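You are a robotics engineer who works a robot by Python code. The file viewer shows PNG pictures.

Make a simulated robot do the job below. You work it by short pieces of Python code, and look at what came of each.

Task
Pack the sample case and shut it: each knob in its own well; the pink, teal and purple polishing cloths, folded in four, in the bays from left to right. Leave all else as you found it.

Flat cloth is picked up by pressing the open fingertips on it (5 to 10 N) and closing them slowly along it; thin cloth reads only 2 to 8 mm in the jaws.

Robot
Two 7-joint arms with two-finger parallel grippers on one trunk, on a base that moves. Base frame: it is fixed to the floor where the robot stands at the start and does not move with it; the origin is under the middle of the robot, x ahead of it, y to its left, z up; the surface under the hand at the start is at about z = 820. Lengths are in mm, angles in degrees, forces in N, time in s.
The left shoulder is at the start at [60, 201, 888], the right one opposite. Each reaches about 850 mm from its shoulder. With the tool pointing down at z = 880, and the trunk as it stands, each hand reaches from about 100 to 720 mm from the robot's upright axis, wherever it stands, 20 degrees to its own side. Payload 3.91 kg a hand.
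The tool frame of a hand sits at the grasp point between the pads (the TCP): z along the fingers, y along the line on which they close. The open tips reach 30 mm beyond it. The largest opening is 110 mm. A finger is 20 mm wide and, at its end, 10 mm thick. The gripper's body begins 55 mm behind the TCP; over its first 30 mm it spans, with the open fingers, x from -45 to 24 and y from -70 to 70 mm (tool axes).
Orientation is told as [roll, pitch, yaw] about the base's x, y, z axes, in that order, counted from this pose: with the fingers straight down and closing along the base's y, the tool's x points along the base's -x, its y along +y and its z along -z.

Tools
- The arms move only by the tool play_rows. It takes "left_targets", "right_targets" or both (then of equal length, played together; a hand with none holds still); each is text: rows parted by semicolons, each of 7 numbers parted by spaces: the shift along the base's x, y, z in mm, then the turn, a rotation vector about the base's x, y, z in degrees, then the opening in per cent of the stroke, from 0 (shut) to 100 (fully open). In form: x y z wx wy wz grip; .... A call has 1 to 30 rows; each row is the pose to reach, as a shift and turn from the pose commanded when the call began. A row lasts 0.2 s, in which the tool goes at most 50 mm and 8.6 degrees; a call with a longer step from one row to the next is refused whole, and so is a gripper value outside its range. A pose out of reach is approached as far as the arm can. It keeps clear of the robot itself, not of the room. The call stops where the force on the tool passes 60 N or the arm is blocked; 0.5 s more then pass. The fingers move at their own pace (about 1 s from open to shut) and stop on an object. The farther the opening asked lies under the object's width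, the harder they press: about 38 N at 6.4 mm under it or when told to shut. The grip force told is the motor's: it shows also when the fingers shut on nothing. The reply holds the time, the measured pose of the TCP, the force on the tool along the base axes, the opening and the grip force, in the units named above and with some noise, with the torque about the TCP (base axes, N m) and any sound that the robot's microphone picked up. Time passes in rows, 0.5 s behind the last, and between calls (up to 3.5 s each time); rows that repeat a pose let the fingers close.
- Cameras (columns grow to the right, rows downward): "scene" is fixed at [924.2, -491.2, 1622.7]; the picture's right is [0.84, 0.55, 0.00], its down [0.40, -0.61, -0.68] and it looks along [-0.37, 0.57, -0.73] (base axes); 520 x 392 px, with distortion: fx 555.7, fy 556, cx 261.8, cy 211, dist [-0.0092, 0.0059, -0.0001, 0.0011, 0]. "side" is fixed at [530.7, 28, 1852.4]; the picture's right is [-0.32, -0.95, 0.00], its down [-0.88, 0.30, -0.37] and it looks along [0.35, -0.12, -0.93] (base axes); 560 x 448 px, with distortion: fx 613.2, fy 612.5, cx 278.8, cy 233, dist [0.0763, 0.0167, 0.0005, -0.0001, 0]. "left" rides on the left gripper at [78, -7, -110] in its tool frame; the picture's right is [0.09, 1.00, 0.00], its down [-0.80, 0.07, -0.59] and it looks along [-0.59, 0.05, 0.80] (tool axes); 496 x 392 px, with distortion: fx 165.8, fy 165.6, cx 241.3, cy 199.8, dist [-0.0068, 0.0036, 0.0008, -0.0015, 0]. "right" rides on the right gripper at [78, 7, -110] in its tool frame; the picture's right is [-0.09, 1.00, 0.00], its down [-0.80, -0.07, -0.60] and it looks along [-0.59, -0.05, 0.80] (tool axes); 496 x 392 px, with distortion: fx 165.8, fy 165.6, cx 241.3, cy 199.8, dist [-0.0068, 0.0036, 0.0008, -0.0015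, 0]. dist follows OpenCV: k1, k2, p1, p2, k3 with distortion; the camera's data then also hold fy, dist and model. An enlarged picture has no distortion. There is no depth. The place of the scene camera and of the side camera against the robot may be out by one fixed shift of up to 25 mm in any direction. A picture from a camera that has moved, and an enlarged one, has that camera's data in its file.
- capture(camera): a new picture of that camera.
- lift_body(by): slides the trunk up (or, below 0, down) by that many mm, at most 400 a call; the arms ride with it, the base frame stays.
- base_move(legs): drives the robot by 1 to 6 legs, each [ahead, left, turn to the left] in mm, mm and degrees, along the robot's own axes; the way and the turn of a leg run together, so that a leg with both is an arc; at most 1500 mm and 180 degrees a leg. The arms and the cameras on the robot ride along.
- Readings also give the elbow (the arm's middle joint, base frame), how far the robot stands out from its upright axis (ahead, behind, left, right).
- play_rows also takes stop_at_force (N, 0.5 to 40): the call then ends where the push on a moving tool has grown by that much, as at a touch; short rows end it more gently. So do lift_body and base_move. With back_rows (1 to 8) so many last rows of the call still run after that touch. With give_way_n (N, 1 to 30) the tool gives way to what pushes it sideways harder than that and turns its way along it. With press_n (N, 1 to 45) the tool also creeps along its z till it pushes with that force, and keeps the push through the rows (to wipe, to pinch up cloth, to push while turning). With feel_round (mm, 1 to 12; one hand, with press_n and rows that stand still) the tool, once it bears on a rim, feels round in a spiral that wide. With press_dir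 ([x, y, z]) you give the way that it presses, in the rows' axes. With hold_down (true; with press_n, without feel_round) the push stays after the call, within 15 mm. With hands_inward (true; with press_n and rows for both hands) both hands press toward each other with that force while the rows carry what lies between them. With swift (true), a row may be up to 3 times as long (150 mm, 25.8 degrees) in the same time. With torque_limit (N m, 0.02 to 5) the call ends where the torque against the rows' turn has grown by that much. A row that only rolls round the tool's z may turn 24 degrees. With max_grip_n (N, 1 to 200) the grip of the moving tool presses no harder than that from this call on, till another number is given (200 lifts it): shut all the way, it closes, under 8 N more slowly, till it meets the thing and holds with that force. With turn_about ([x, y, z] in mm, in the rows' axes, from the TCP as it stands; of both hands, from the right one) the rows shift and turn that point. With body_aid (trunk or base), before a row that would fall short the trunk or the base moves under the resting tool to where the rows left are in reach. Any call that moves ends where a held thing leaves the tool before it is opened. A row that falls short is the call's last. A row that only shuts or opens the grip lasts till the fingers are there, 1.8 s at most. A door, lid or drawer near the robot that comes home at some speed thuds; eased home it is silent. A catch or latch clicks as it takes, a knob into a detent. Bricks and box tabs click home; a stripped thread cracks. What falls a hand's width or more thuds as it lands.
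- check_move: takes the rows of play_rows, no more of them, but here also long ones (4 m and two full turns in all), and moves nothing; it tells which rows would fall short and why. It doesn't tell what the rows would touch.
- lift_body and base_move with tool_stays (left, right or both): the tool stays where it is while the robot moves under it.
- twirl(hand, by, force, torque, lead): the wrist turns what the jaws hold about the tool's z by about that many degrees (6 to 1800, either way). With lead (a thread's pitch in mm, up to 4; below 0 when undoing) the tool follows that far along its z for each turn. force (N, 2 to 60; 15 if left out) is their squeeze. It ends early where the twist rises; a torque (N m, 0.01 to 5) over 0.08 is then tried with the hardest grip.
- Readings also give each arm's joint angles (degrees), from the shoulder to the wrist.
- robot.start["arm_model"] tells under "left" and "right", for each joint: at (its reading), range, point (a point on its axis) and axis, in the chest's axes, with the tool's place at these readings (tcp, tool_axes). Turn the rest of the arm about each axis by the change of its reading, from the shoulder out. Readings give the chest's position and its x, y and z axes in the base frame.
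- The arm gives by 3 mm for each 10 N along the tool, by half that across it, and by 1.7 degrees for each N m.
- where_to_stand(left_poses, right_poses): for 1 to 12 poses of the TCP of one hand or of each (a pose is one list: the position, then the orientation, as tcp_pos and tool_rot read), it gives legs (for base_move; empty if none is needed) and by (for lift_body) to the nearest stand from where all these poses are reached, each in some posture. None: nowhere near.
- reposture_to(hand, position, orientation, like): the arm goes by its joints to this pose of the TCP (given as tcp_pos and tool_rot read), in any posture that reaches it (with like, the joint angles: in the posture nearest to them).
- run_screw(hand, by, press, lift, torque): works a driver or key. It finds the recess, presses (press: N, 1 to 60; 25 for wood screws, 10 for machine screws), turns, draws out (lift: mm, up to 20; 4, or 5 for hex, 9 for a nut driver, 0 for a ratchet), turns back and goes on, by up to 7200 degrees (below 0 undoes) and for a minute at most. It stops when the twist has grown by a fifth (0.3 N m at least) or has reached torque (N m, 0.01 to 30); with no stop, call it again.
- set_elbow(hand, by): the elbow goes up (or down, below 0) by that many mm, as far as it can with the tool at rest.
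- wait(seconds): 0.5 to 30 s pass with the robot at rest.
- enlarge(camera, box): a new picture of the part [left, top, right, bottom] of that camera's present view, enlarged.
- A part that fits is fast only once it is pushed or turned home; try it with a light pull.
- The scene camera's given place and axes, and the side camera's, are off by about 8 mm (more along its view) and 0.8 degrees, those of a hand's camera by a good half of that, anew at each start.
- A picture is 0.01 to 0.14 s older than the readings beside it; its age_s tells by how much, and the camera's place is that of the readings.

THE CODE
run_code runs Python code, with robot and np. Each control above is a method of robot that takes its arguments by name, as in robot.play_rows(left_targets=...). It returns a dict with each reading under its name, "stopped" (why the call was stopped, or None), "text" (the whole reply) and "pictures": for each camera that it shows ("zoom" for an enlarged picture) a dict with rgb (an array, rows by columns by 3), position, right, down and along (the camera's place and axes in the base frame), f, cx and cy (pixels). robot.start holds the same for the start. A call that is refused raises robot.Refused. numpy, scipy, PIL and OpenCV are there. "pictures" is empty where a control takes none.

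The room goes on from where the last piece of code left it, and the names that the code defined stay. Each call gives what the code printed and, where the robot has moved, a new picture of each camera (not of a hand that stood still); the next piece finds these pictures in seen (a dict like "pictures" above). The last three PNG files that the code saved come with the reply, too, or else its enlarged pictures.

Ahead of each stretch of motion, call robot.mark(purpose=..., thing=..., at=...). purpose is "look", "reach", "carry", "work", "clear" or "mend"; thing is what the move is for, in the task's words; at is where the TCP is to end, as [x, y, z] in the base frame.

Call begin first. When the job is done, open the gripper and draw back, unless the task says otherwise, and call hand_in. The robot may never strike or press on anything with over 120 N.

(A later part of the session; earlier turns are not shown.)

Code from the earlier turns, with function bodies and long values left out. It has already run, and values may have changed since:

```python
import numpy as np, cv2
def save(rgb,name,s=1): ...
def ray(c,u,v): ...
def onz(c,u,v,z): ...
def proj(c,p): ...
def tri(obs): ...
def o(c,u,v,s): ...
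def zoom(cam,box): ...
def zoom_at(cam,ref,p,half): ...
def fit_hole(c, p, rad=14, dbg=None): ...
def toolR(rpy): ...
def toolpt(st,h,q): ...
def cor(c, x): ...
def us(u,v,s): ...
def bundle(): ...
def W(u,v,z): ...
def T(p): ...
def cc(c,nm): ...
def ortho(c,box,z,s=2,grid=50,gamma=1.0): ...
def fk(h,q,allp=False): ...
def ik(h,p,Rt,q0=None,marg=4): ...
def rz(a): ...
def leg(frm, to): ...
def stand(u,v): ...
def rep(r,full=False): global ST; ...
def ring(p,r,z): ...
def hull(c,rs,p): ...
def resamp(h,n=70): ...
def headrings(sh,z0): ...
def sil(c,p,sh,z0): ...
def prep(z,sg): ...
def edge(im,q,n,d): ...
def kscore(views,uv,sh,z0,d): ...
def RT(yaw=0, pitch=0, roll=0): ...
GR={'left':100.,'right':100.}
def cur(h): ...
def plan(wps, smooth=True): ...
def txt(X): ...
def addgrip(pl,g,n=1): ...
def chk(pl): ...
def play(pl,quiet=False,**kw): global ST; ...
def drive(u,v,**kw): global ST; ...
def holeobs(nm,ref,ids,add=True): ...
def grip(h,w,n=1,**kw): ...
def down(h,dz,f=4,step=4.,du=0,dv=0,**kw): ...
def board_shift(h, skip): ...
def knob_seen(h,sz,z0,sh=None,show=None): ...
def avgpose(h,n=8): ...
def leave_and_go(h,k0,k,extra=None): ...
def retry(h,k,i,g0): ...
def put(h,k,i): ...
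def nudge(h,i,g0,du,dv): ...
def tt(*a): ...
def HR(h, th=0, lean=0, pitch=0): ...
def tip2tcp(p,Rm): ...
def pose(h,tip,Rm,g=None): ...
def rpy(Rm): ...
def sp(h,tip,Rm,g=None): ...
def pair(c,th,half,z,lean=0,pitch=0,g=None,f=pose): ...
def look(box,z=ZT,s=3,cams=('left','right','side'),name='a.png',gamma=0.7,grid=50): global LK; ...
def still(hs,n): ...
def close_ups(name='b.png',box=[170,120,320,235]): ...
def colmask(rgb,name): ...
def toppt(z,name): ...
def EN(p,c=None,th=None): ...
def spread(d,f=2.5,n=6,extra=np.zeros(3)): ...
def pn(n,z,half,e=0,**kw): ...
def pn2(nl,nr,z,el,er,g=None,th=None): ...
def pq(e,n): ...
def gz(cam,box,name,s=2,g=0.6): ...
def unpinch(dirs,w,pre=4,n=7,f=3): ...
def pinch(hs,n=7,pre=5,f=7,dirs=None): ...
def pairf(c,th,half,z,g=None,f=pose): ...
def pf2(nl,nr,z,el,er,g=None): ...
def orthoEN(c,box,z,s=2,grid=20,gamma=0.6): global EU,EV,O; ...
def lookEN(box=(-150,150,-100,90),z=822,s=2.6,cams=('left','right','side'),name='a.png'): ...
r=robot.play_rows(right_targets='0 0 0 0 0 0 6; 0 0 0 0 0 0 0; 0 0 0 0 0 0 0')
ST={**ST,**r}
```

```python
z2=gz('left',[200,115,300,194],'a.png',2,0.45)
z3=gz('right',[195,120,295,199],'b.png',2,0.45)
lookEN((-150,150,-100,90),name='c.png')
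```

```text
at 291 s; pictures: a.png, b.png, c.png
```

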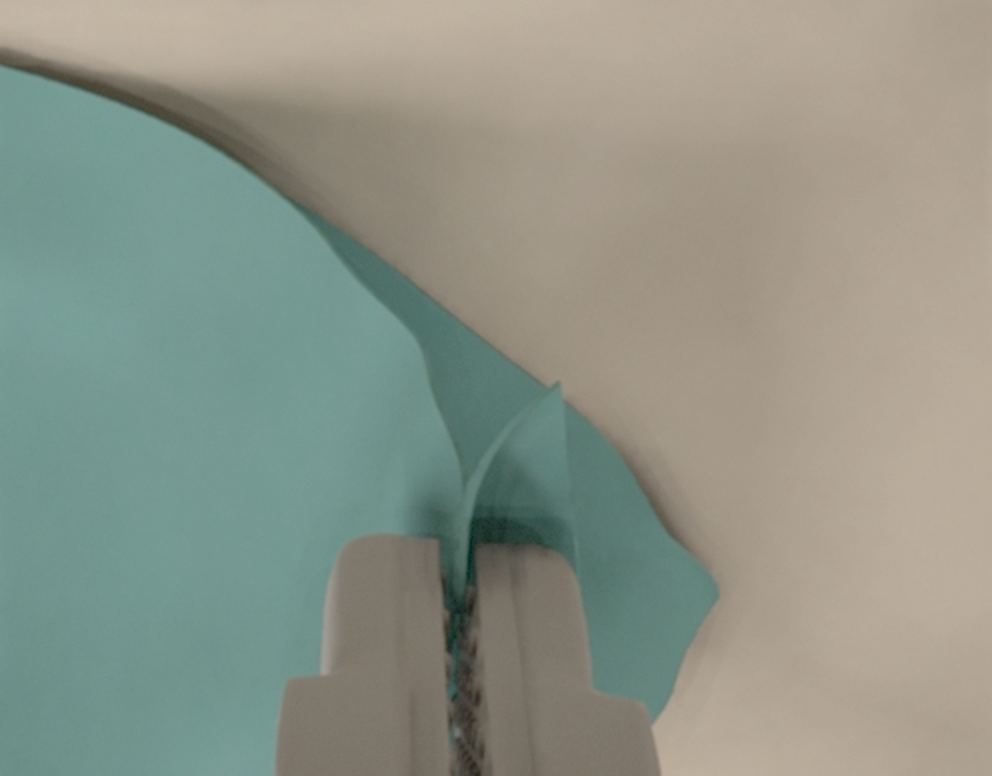

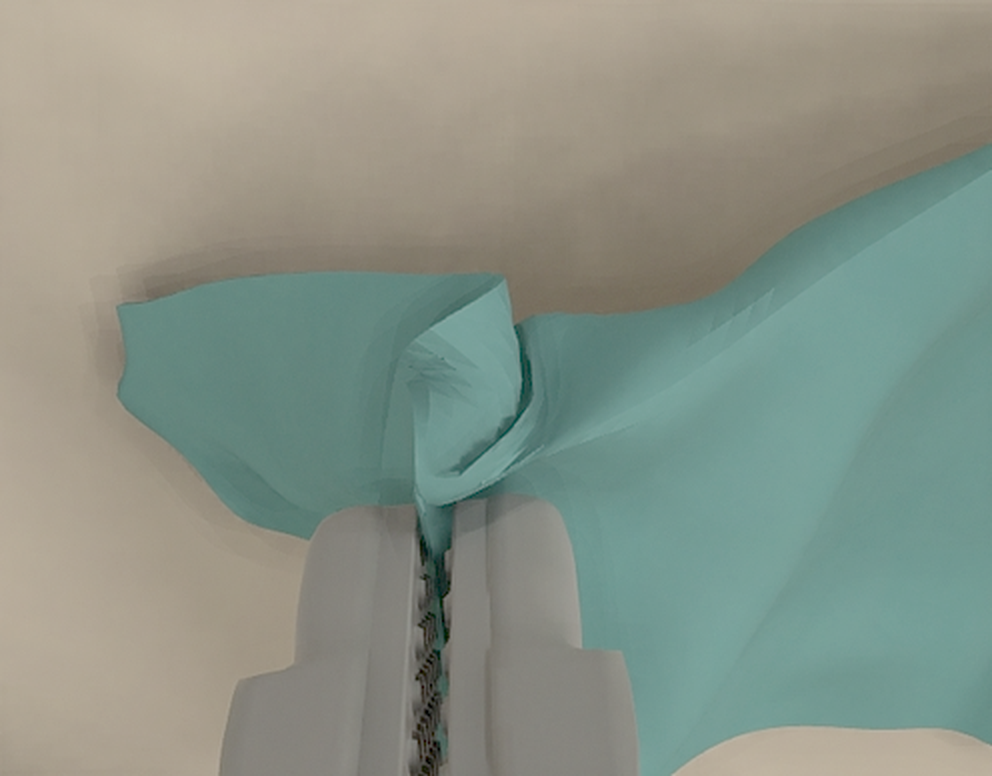

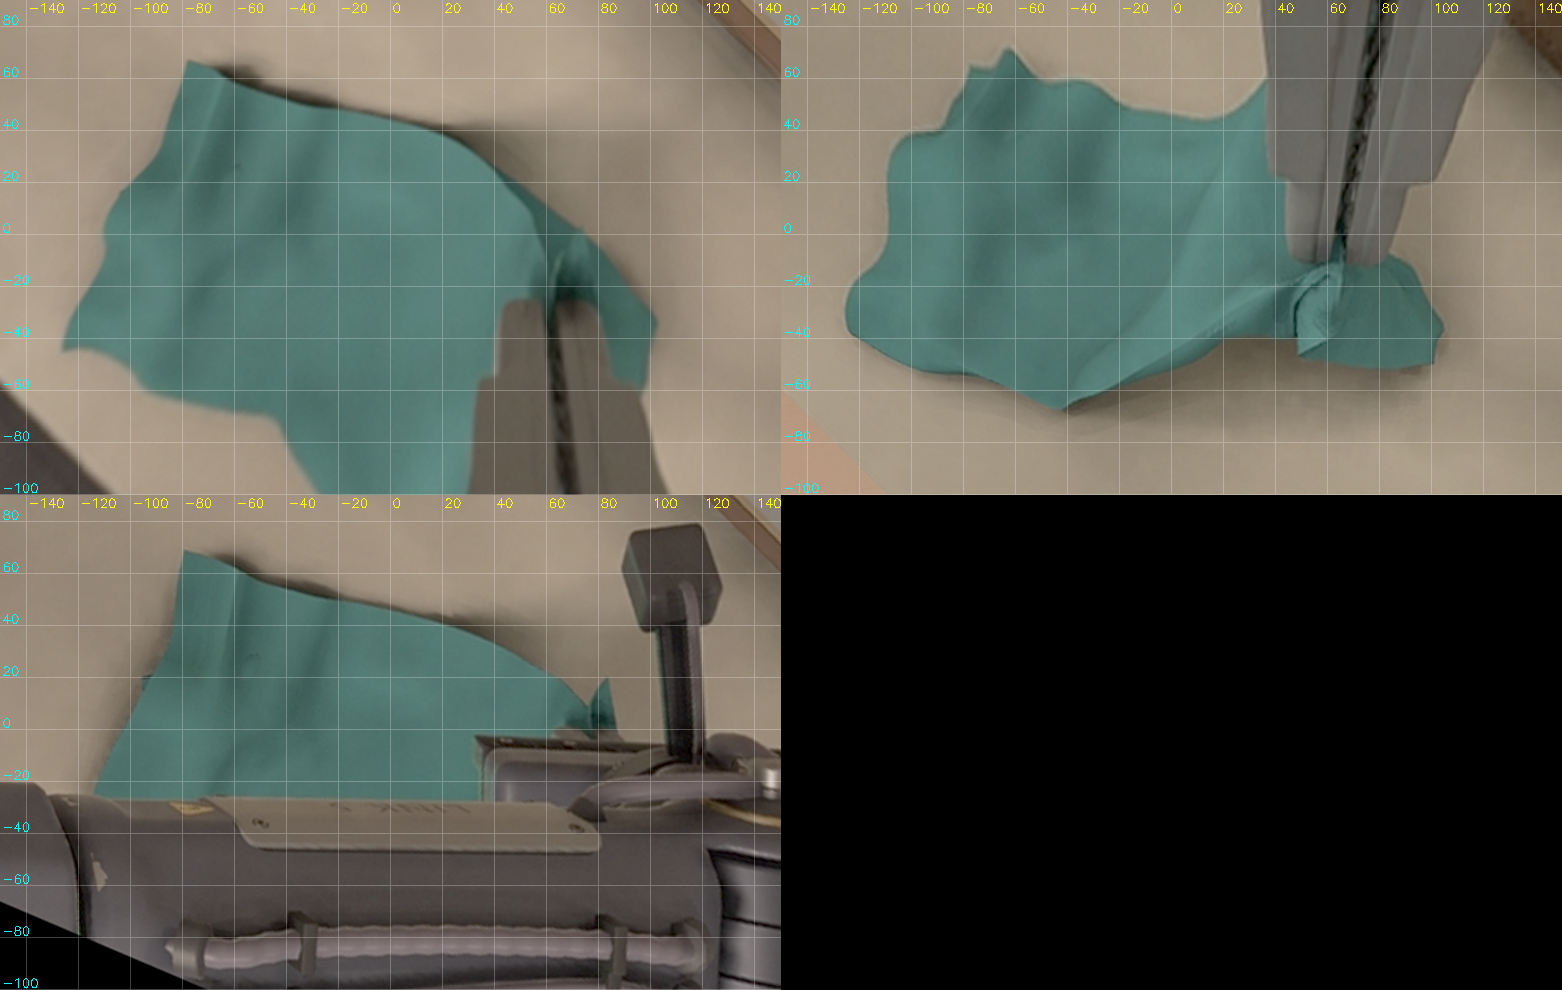

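```python
pl=plan([dict(**pair((425,140),-58,38,853,11,0),v=16),
         dict(**pair((450,135),-64,38,839,11,0),v=14),
         dict(**pair((497,156),-65,38,836,11,0),v=16)])
t=chk(pl); print(t)
if 'every row' in t:
    robot.mark(purpose='mend',thing='teal polishing cloth',at=W(497,156,866).tolist())
    play(pl)
    CEN=np.array([410.,115.]); TH1=25; E1=np.array([np.cos(np.radians(TH1)),np.sin(np.radians(TH1))]); N1=np.array([-E1[1],E1[0]])
    lookEN((-150,170,-100,100),s=2.4)
    close_ups('b.png',[150,100,330,235])
```

```text
every row is in reach
t=293.6 stop=None
 left T=[478.  197.7 865.6] rot=[-0.2, -10.9, -114.9] F=[0.2, -1.3, 1.5] w=2.0 g=38.0
 right T=[514.6 116.5 866.2] rot=[0.3, -10.8, 65.1] F=[0.1, 0.8, 0.6] w=1.8 g=37.6
  >> left joints allow a turn about the tool's z of: [80.0, -300.0] | right joints allow a turn about the tool's z of: [270.0, -200.0]
at 294 s; pictures: scene, right, left, side, a.png, b.png
```

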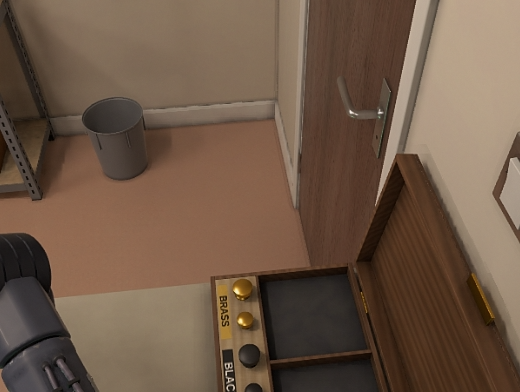

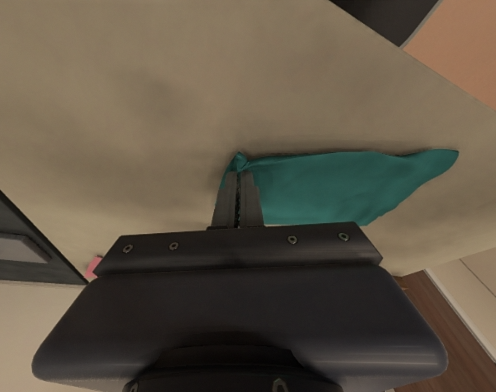

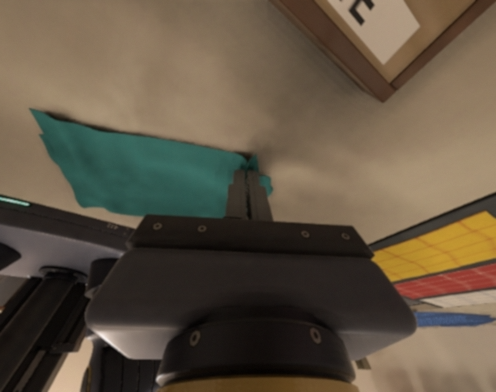

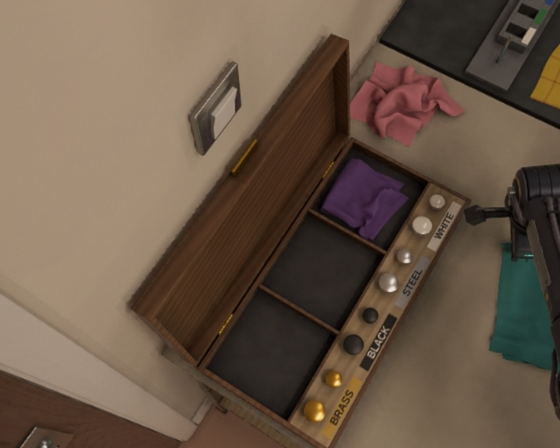

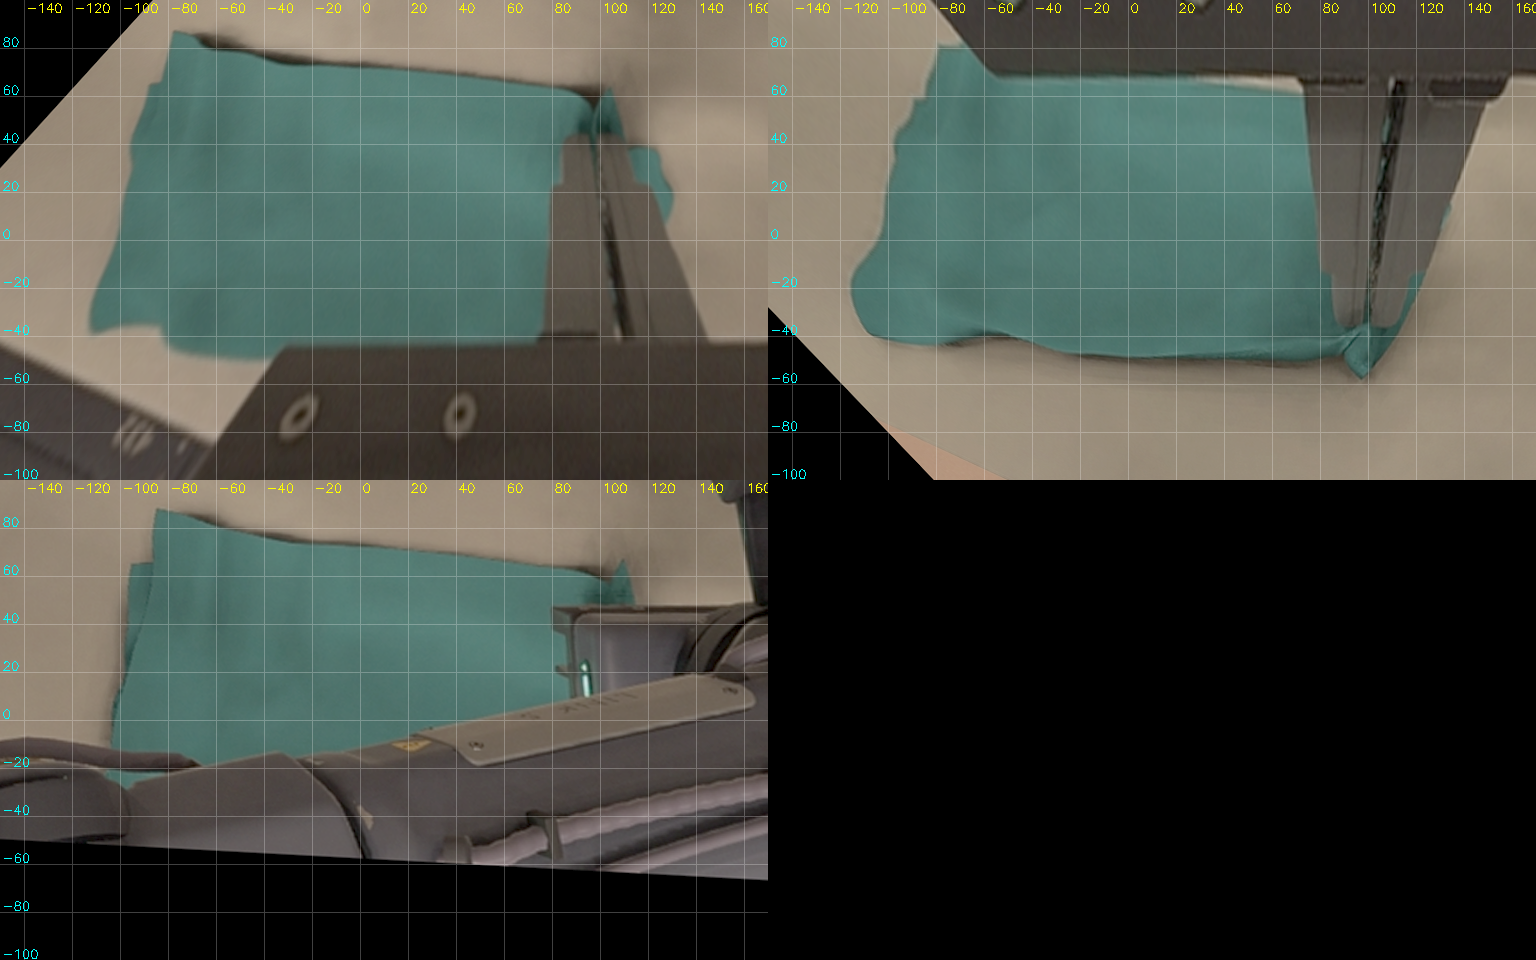

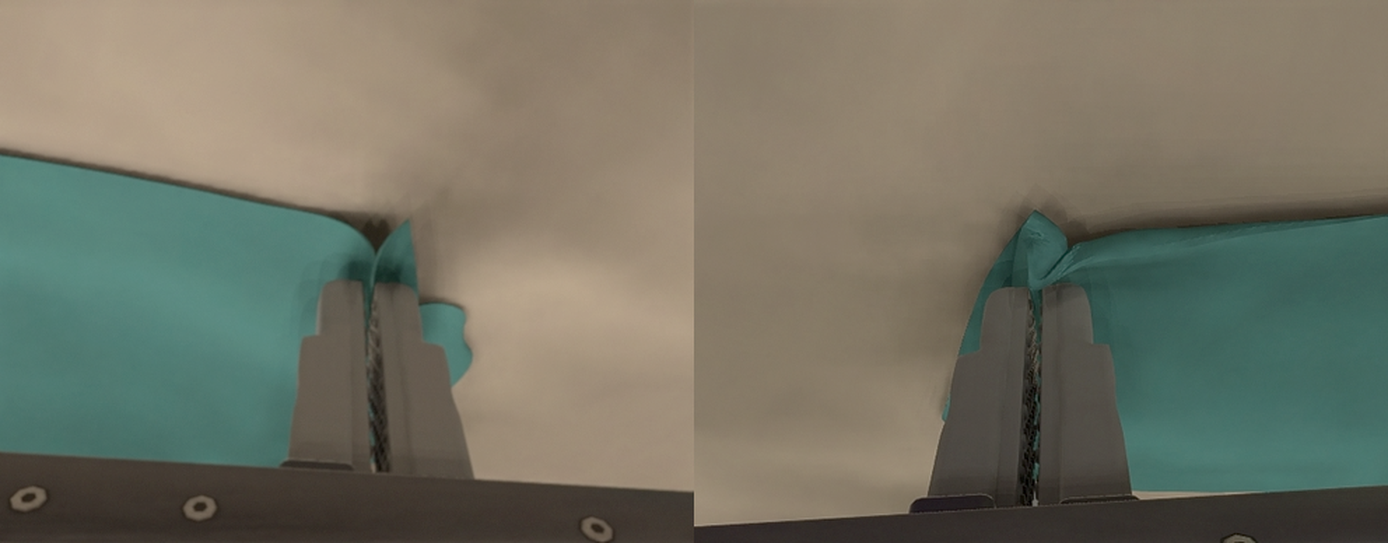

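```python
z1=gz('side',[470,290,560,380],'a.png',2,0.5)
z2=gz('left',[210,135,290,198],'b.png',2,0.45)
z3=gz('right',[200,130,290,201],'c.png',2,0.45)
```

```text
at 294 s; pictures: a.png, b.png, c.png
```

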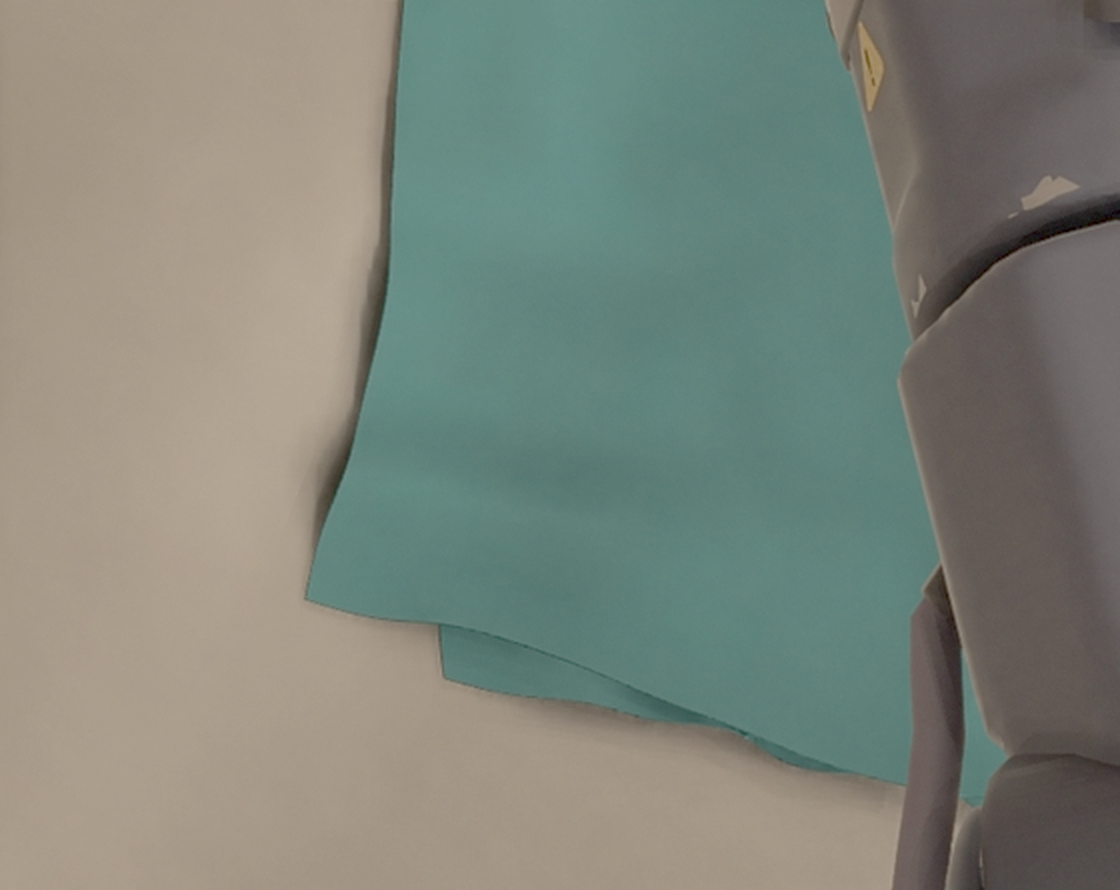

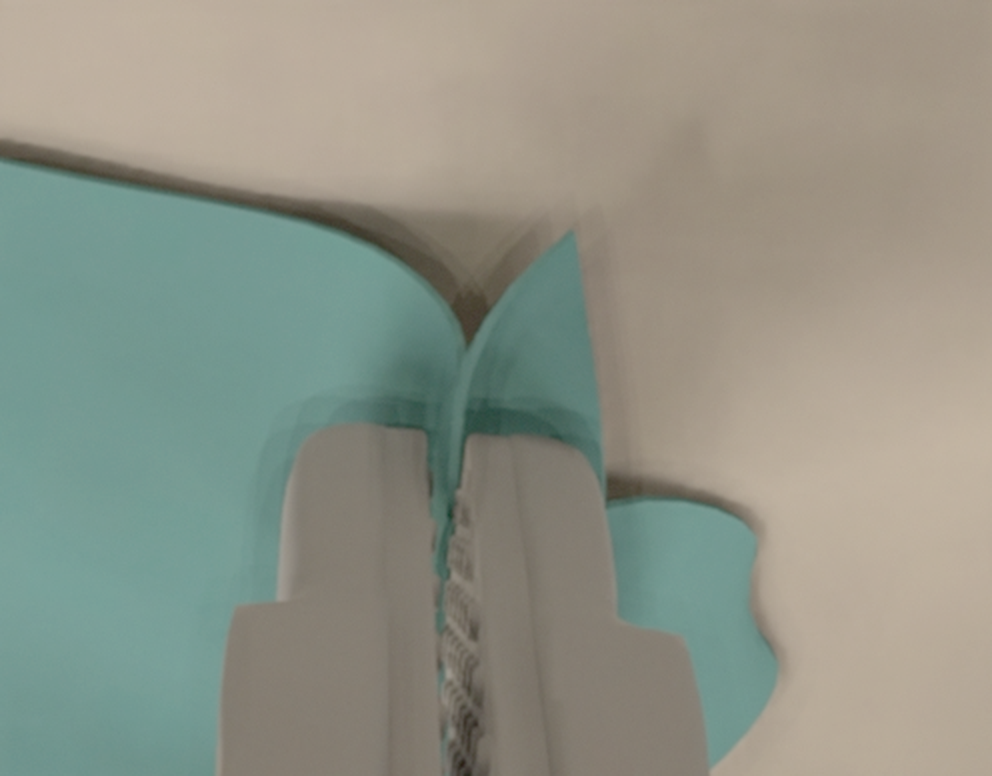

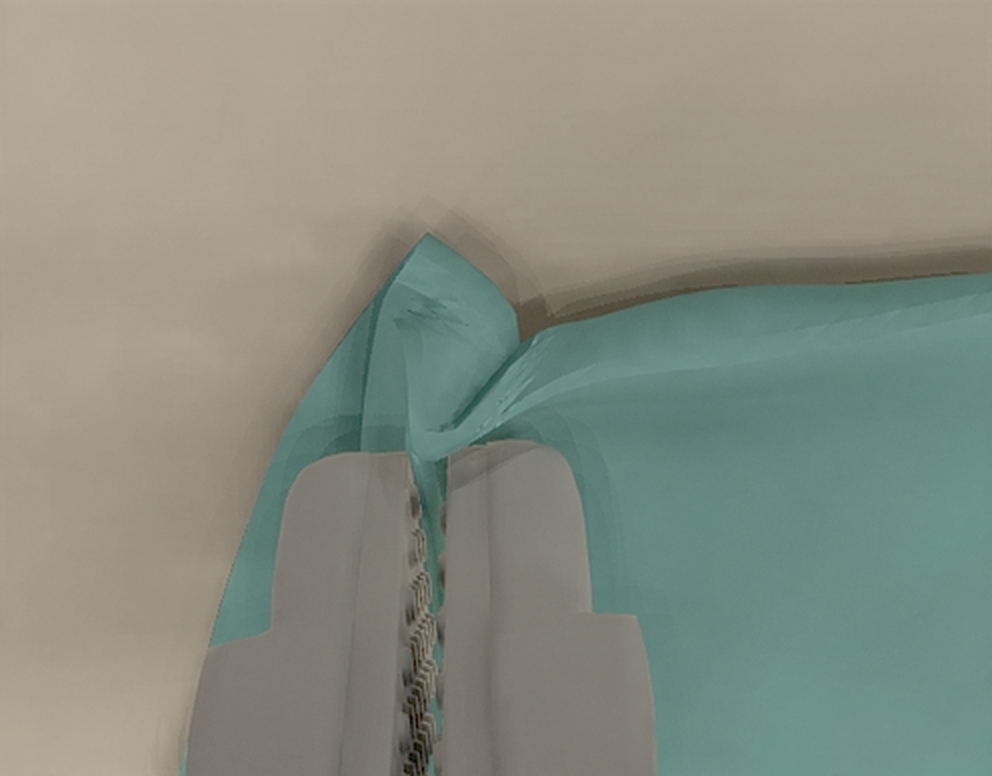

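```python
print(ST['left_joints'] if 'left_joints' in ST else [k for k in ST])
for bv in (-470,-520,-570,-620):
  for pg in (75,85):
    sh=np.array([0,-250-bv,0.])
    U=265
    wp=[dict(**pair((440,140),-50,38,960,11,0),v=45),
        dict(**pair((U,-15),0,38,1040,11,0,f=sp),v=45),
        dict(**pair((U,-15),0,38,965,11,0,f=sp),v=45),
        dict(**pair((U,175),0,38,836,11,15,f=sp),v=45),
        dict(**pair((U,150),0,38,900,11,20,f=sp),v=45),
        dict(**pair((U,-50),0,38,850,11,pg-15,f=sp),v=45),
        dict(**pair((U,-5),0,38,815,11,pg,f=sp),v=45),
        dict(**pair((U,60),0,38,950,11,45,f=sp),v=45)]
    pl=plan(wp,smooth=False); print(bv,pg,len(pl['left']),chk(pl)[:600]); print()
```

```text
['stopped', 'text', 't', 'left_tcp_pos', 'left_tool_rot', 'left_wrist_force', 'left_ft_torque', 'left_gripper_width', 'left_grip_force', 'left_joint angles', 'left_elbow', 'right_tcp_pos', 'right_tool_rot', 'right_wrist_force', 'right_ft_torque', 'right_gripper_width', 'right_grip_force', 'right_joint angles', 'right_elbow', 'trunk travel left (down, up)', 'robot x, y, heading', 'stands out', 'chest position', 'chest axes', 'pictures', "left joints allow a turn about the tool's z of", 'left_mean force', 'right_mean force', 'stopped in row 4 (left hand)', 'stopped in row 7 (left hand)', 'the left tool went since the first touch', 'stopped in row 8 (left hand)', "right joints allow a turn about the tool's z of", 'stopped in row 4 (right hand)', 'stopped in row 7 (right hand)', 'stopped in row 5 (right hand)', 'stopped in row 8 (right hand)', 'stopped in row 6 (left hand)', 'stopped in row 2 (right hand)']
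-470 75 30 every row is in reach

-470 85 33 every row is in reach

-520 75 30 left hand would fall short: row 26 (row 26: the arm would meet the other arm; short by 20.0 mm and 4.0 degrees; another posture of the arm reaches the last pose; with body_aid the robot looks for a place from which the rows are in reach)

-520 85 33 every row is in reach

-570 75 30 left hand would fall short: row 26 (row 26: the arm would meet the other arm; short by 19.0 mm and 4.0 degrees; another posture of the arm reaches the last pose; with body_aid the robot looks for a place from which the rows are in reach)

-570 85 33 every row is in reach

-620 75 30 left hand would fall short: row 16, 17, 18 (row 16: joint 4 at its end (1 is at the shoulder); short by 31.0 mm and 2.0 degrees; another posture of the arm reaches the last pose; with body_aid the robot looks for a place from which the rows are in reach)
right hand would fall short: row 16, 17, 18 (row 16: joint 4 at its end (1 is at the shoulder); short by 29.0 mm and 2.0 degrees; the last pose is in reach with the trunk moved by -50.0 mm; with body_aid the robot looks for a place from which the rows are in reach)

-620 85 33 left hand would fall short: row 15, 16 (row 15: joint 4 at its end (1 is at the shoulder); short by 23.0 mm and 1.0 degrees; another posture of the arm reaches the last pose; with body_aid the robot looks for a place from which the rows are in reach)
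right hand would fall short: row 15, 16 (row 15: joint 4 at its end (1 is at the shoulder); short by 22.0 mm and 1.0 degrees; the last pose is in reach with the trunk moved by -50.0 mm; with body_aid the robot looks for a place from which the rows are in reach)
at 294 s; pictures: scene, side
```

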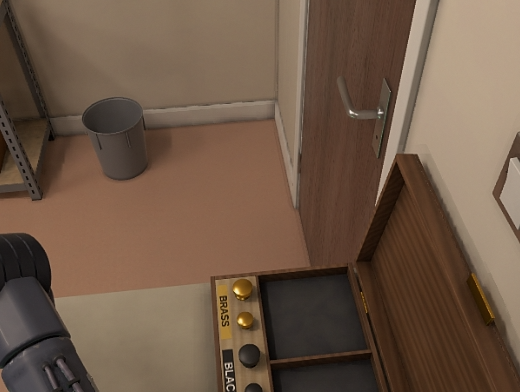

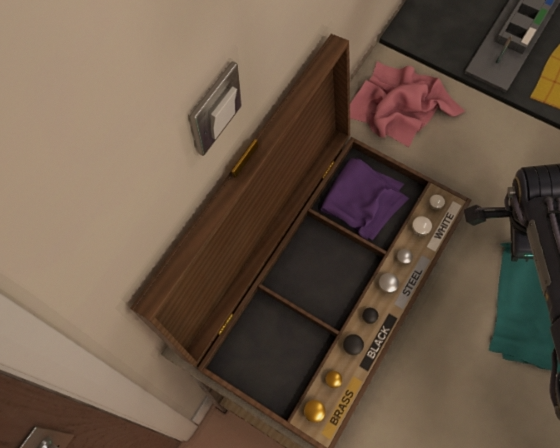

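```python
pl=plan([dict(**pair((480,150),-65,38,880,11,0),v=20),
         dict(**pair((440,135),-55,38,965,11,0),v=32),
         dict(**pair((390,140),-35,38,1040,11,0),v=36),
         dict(**pair((280,200),0,38,1052,11,0),v=30,w=6)])
t=chk(pl); print(t)
if 'every row' in t:
    robot.mark(purpose='mend',thing='teal polishing cloth',at=W(280,-20,1082).tolist())
    play(pl,quiet=True)
    drive(265,-470)
    close_ups('a.png',[150,100,330,235])
```

```text
every row is in reach
  >> left joints allow a turn about the tool's z of: [130.0, -280.0] | right joints allow a turn about the tool's z of: [240.0, -150.0]
t=299.2 stop=None
 left T=[ 236.7  -13.4 1079.3] rot=[0.1, -10.8, -50.1] F=[-0.1, -0.4, -0.3] w=2.0 g=38.2
 right T=[ 321.9  -13.2 1081.2] rot=[-0.3, -10.9, 130.1] F=[-0.2, 1.0, -0.6] w=1.8 g=37.9
 base [ 263. -466.    0.] 40.1
at 300 s; pictures: scene, right, left, side, a.png
```

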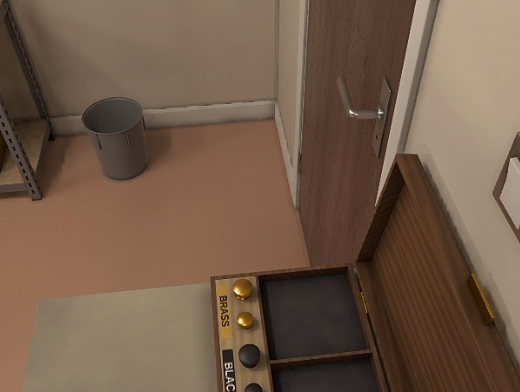

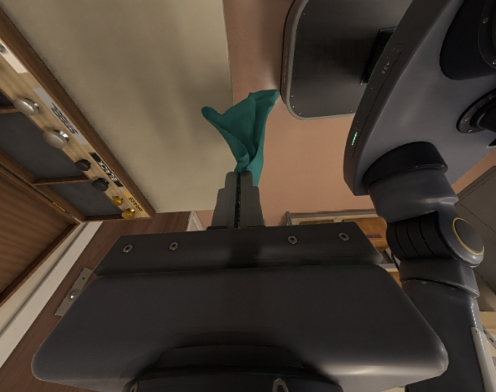

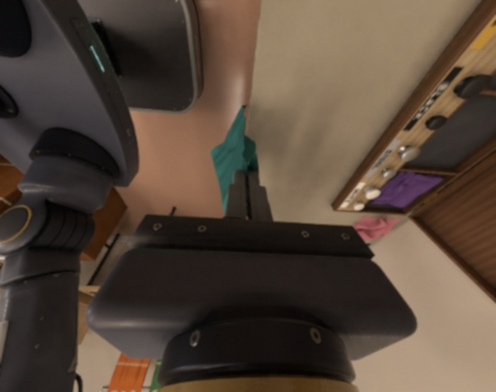

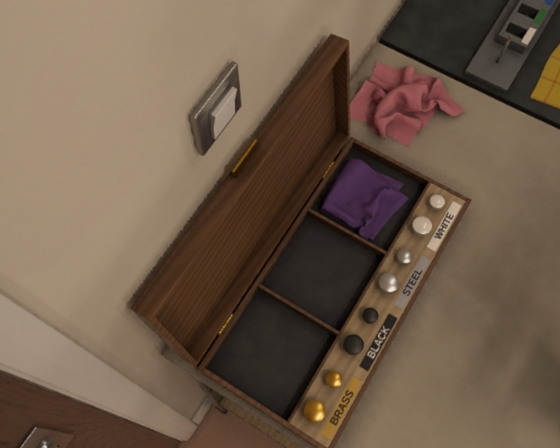

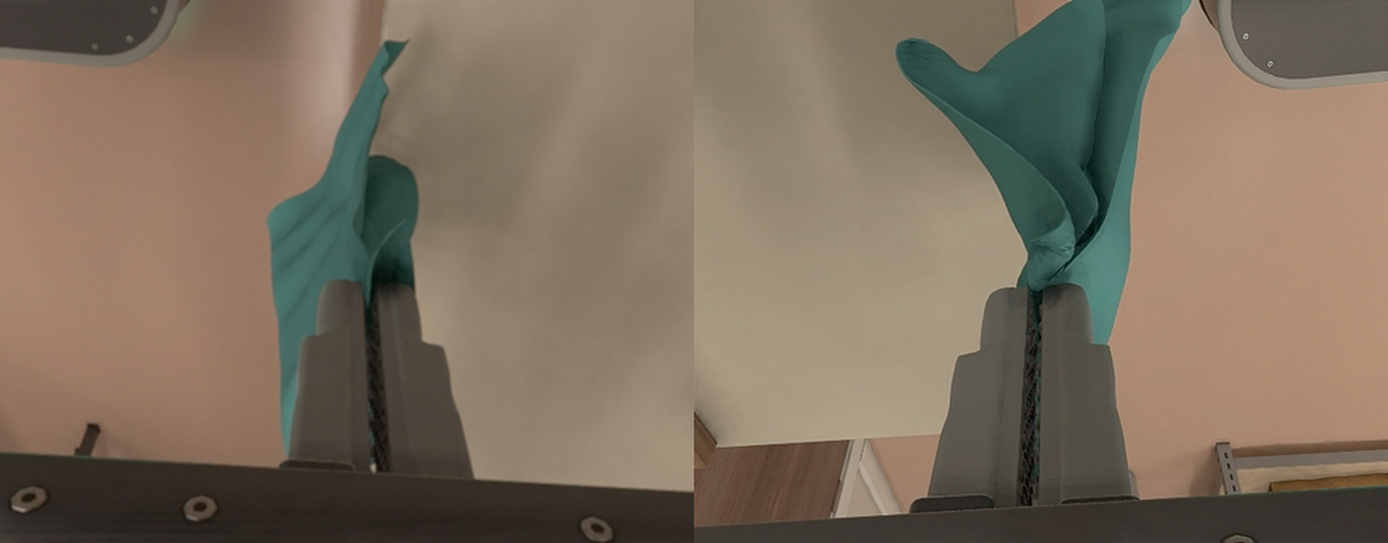

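```python
zl=gz('left',[180,90,310,193],'a.png',2,0.45)
zr=gz('right',[175,80,305,183],'b.png',2,0.45)
```

```text
at 303 s; pictures: a.png, b.png
```

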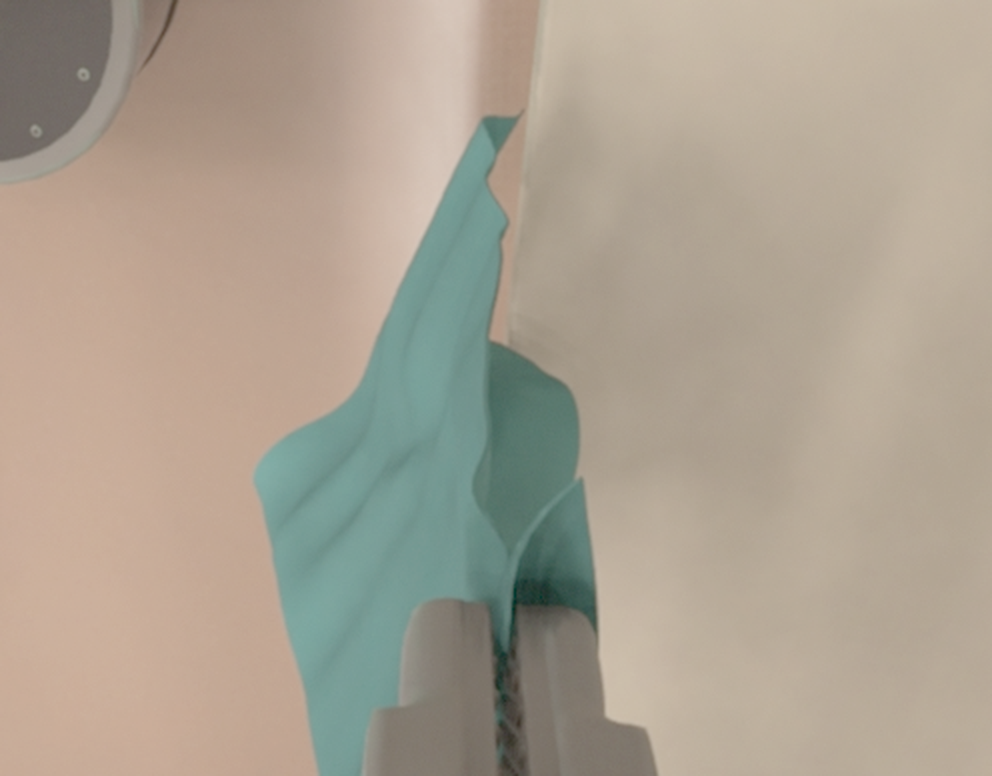

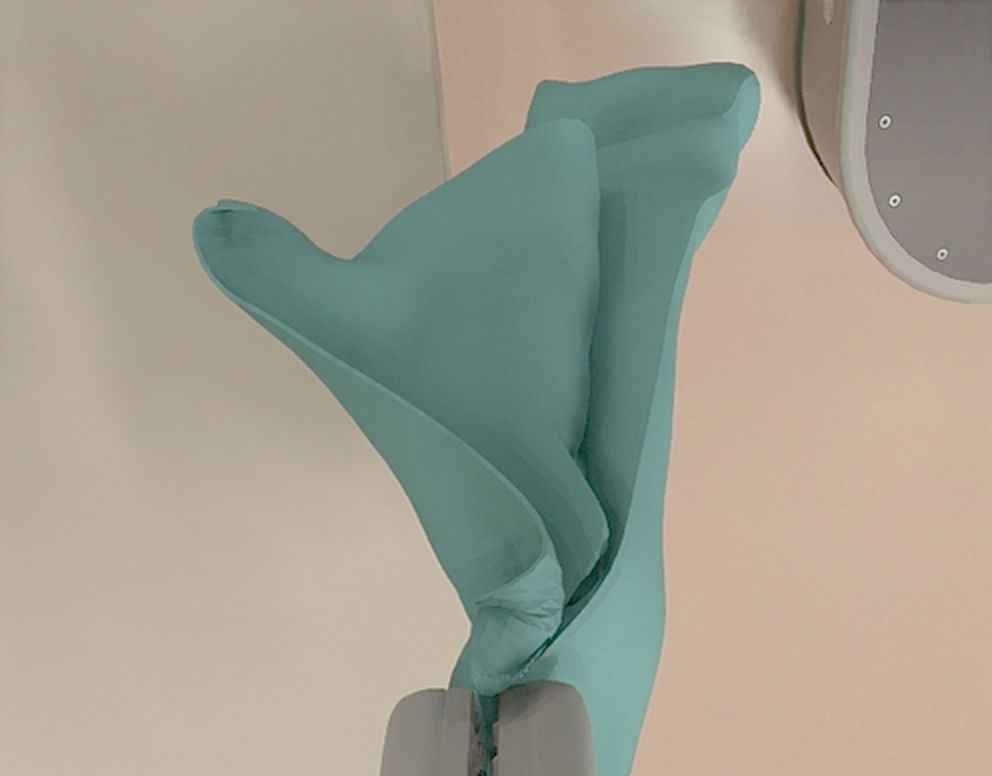

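```python
cl=cc(zl,'left'); cr=cc(zr,'right')
print('fold bottom',tt(o(cl,258,472,2),o(cr,757,85,2)))
for nm,c,px in [('L held corner',cl,(522,112)),('L flop',cl,(500,342)),('L flop2',cl,(575,410)),('R bottom left',cr,(541,82)),('R vertex',cr,(585,120)),('R corner',cr,(215,203)),('R notch',cr,(350,260))]:
    print(nm,[T(onz(*o(c,*px,2),z)).round() for z in (840,860,880,920,960)])
print(T(np.array(cl['position'])),T(np.array(cr['position'])))
```

```text
fold bottom (array([334.9, -72.8, 855.3]), [1.2, 1.2])
L held corner [array([238.,  -7., 840.]), array([231.,  -8., 860.]), array([225.,  -9., 880.]), array([213., -12., 920.]), array([201., -14., 960.])]
L flop [array([297.,  -6., 840.]), array([287.,  -8., 860.]), array([277.,  -9., 880.]), array([258., -11., 920.]), array([239., -14., 960.])]
L flop2 [array([315.,  18., 840.]), array([305.,  15., 860.]), array([294.,  12., 880.]), array([272.,   7., 920.]), array([251.,   2., 960.])]
R bottom left [array([336., -24., 840.]), array([341., -24., 860.]), array([346., -24., 880.]), array([356., -24., 920.]), array([365., -23., 960.])]
R vertex [array([327., -34., 840.]), array([333., -33., 860.]), array([338., -33., 880.]), array([349., -31., 920.]), array([360., -30., 960.])]
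R corner [array([318.,  57., 840.]), array([324.,  52., 860.]), array([330.,  48., 880.]), array([342.,  38., 920.]), array([354.,  29., 960.])]
R notch [array([302.,  26., 840.]), array([309.,  24., 860.]), array([316.,  21., 880.]), array([330.,  15., 920.]), array([343.,   9., 960.])]
[ 133.14281781  -26.50802202 1177.9454465 ] [ 417.81239441  -21.96198374 1172.67341391]
at 303 s; pictures: none, as the robot has not moved
```

```python
robot.mark(purpose='mend',thing='teal polishing cloth',at=W(215,62,868).tolist())
drive(265,-255)
pl=plan([dict(**pair((292,205),-12,38,1010,11,0),v=22),
         dict(**pair((272,160),-15,38,935,11,0),v=28),
         dict(**pair((232,92),-10,38,858,11,0),v=28),
         dict(**pair((208,66),-5,38,838,11,0),v=18)])
t=chk(pl); print(t)
if 'every row' in t:
    play(pl)
    look((120,420,10,300),822,2.0,name='a.png')
```

```text
t=304.5 stop=None
 left T=[ 240.2  198.5 1082.3] rot=[0.4, -10.8, -50.4] F=[-0.3, -0.6, 0.9] w=2.0 g=38.5
 right T=[ 327.7  199.4 1082.2] rot=[-0.6, -10.9, 129.9] F=[-2.1, 0.1, 0.1] w=1.8 g=37.6
 base [ 266. -249.    0.] 39.9
every row is in reach
t=308.9 stop=None
 left T=[165.6  73.  865.9] rot=[0.0, -11.2, -54.9] F=[0.2, 0.7, 0.3] w=2.0 g=38.3
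 right T=[251.4  64.5 867.1] rot=[0.1, -11.1, 125.0] F=[-0.5, -0.7, 0.6] w=1.8 g=37.7
  >> left joints allow a turn about the tool's z of: [160.0, -310.0] | right joints allow a turn about the tool's z of: [280.0, -180.0]
at 309 s; pictures: scene, right, left, side, a.png
```

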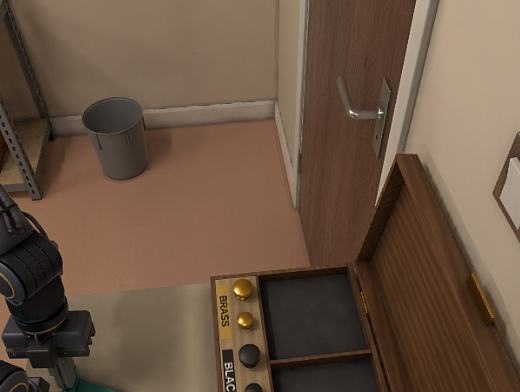

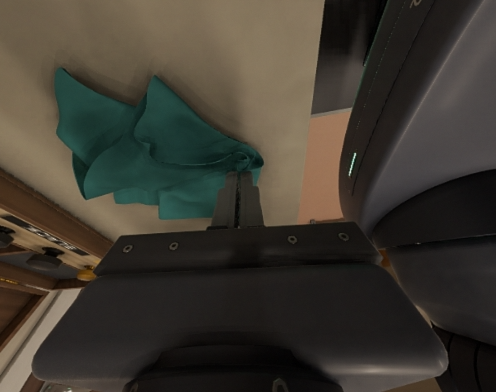

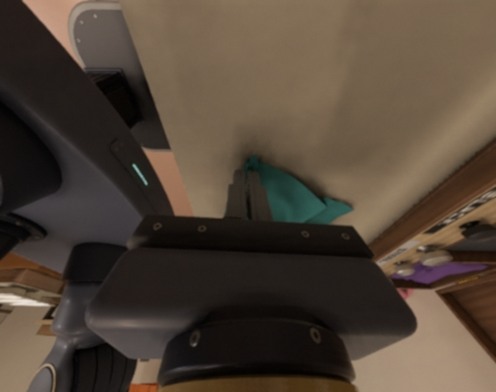

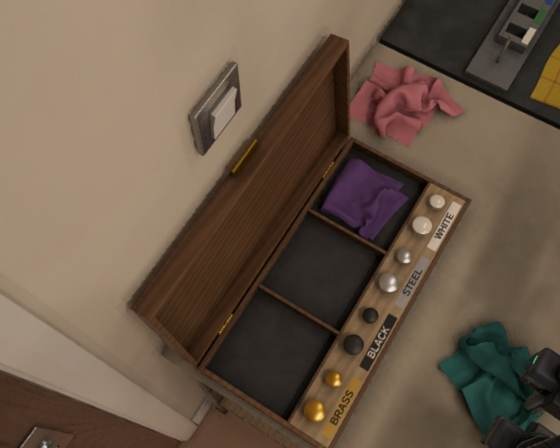

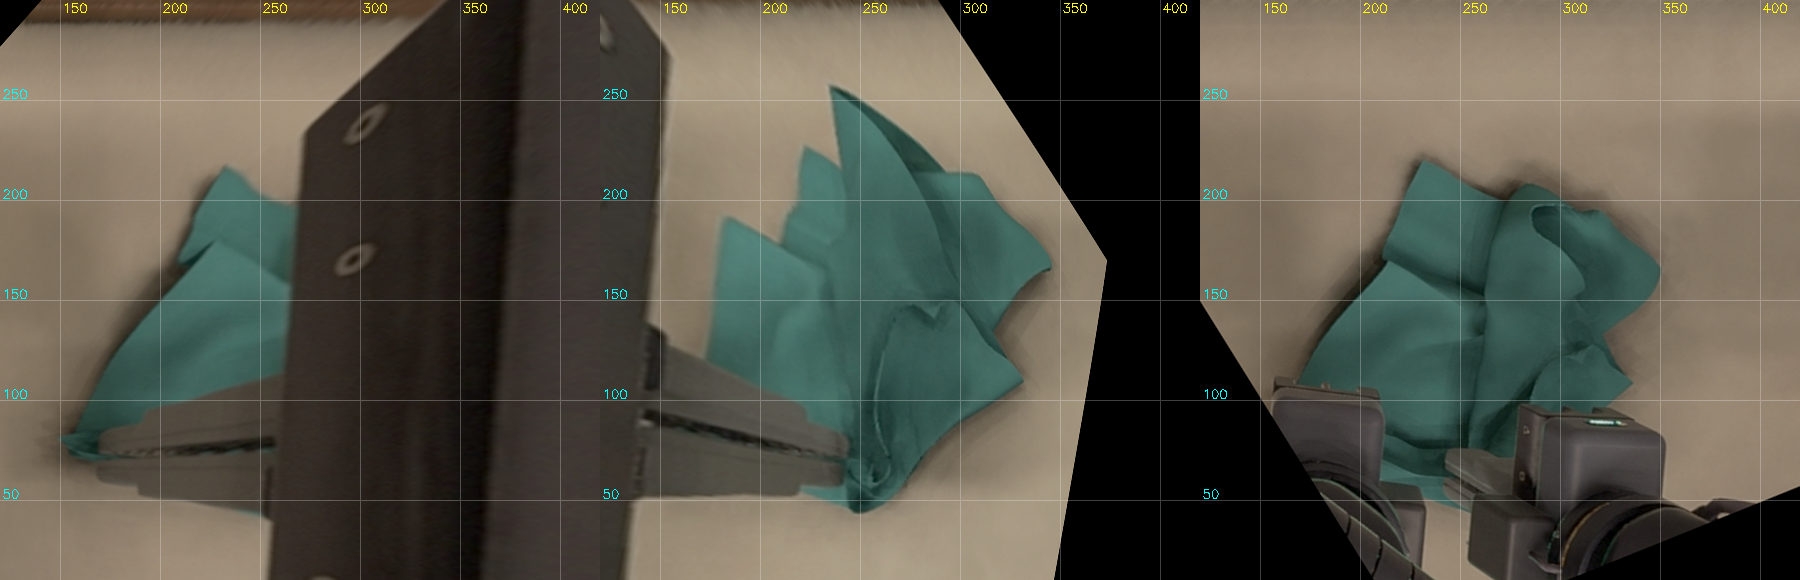

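```python
zs=gz('side',[430,310,560,440],'a.png',2.2,0.5)
zr=gz('right',[100,60,270,194],'b.png',2.4,0.5)
zr2=gz('right',[40,55,200,215],'c.png',2.4,0.5)
```

```text
at 309 s; pictures: a.png, b.png, c.png
```

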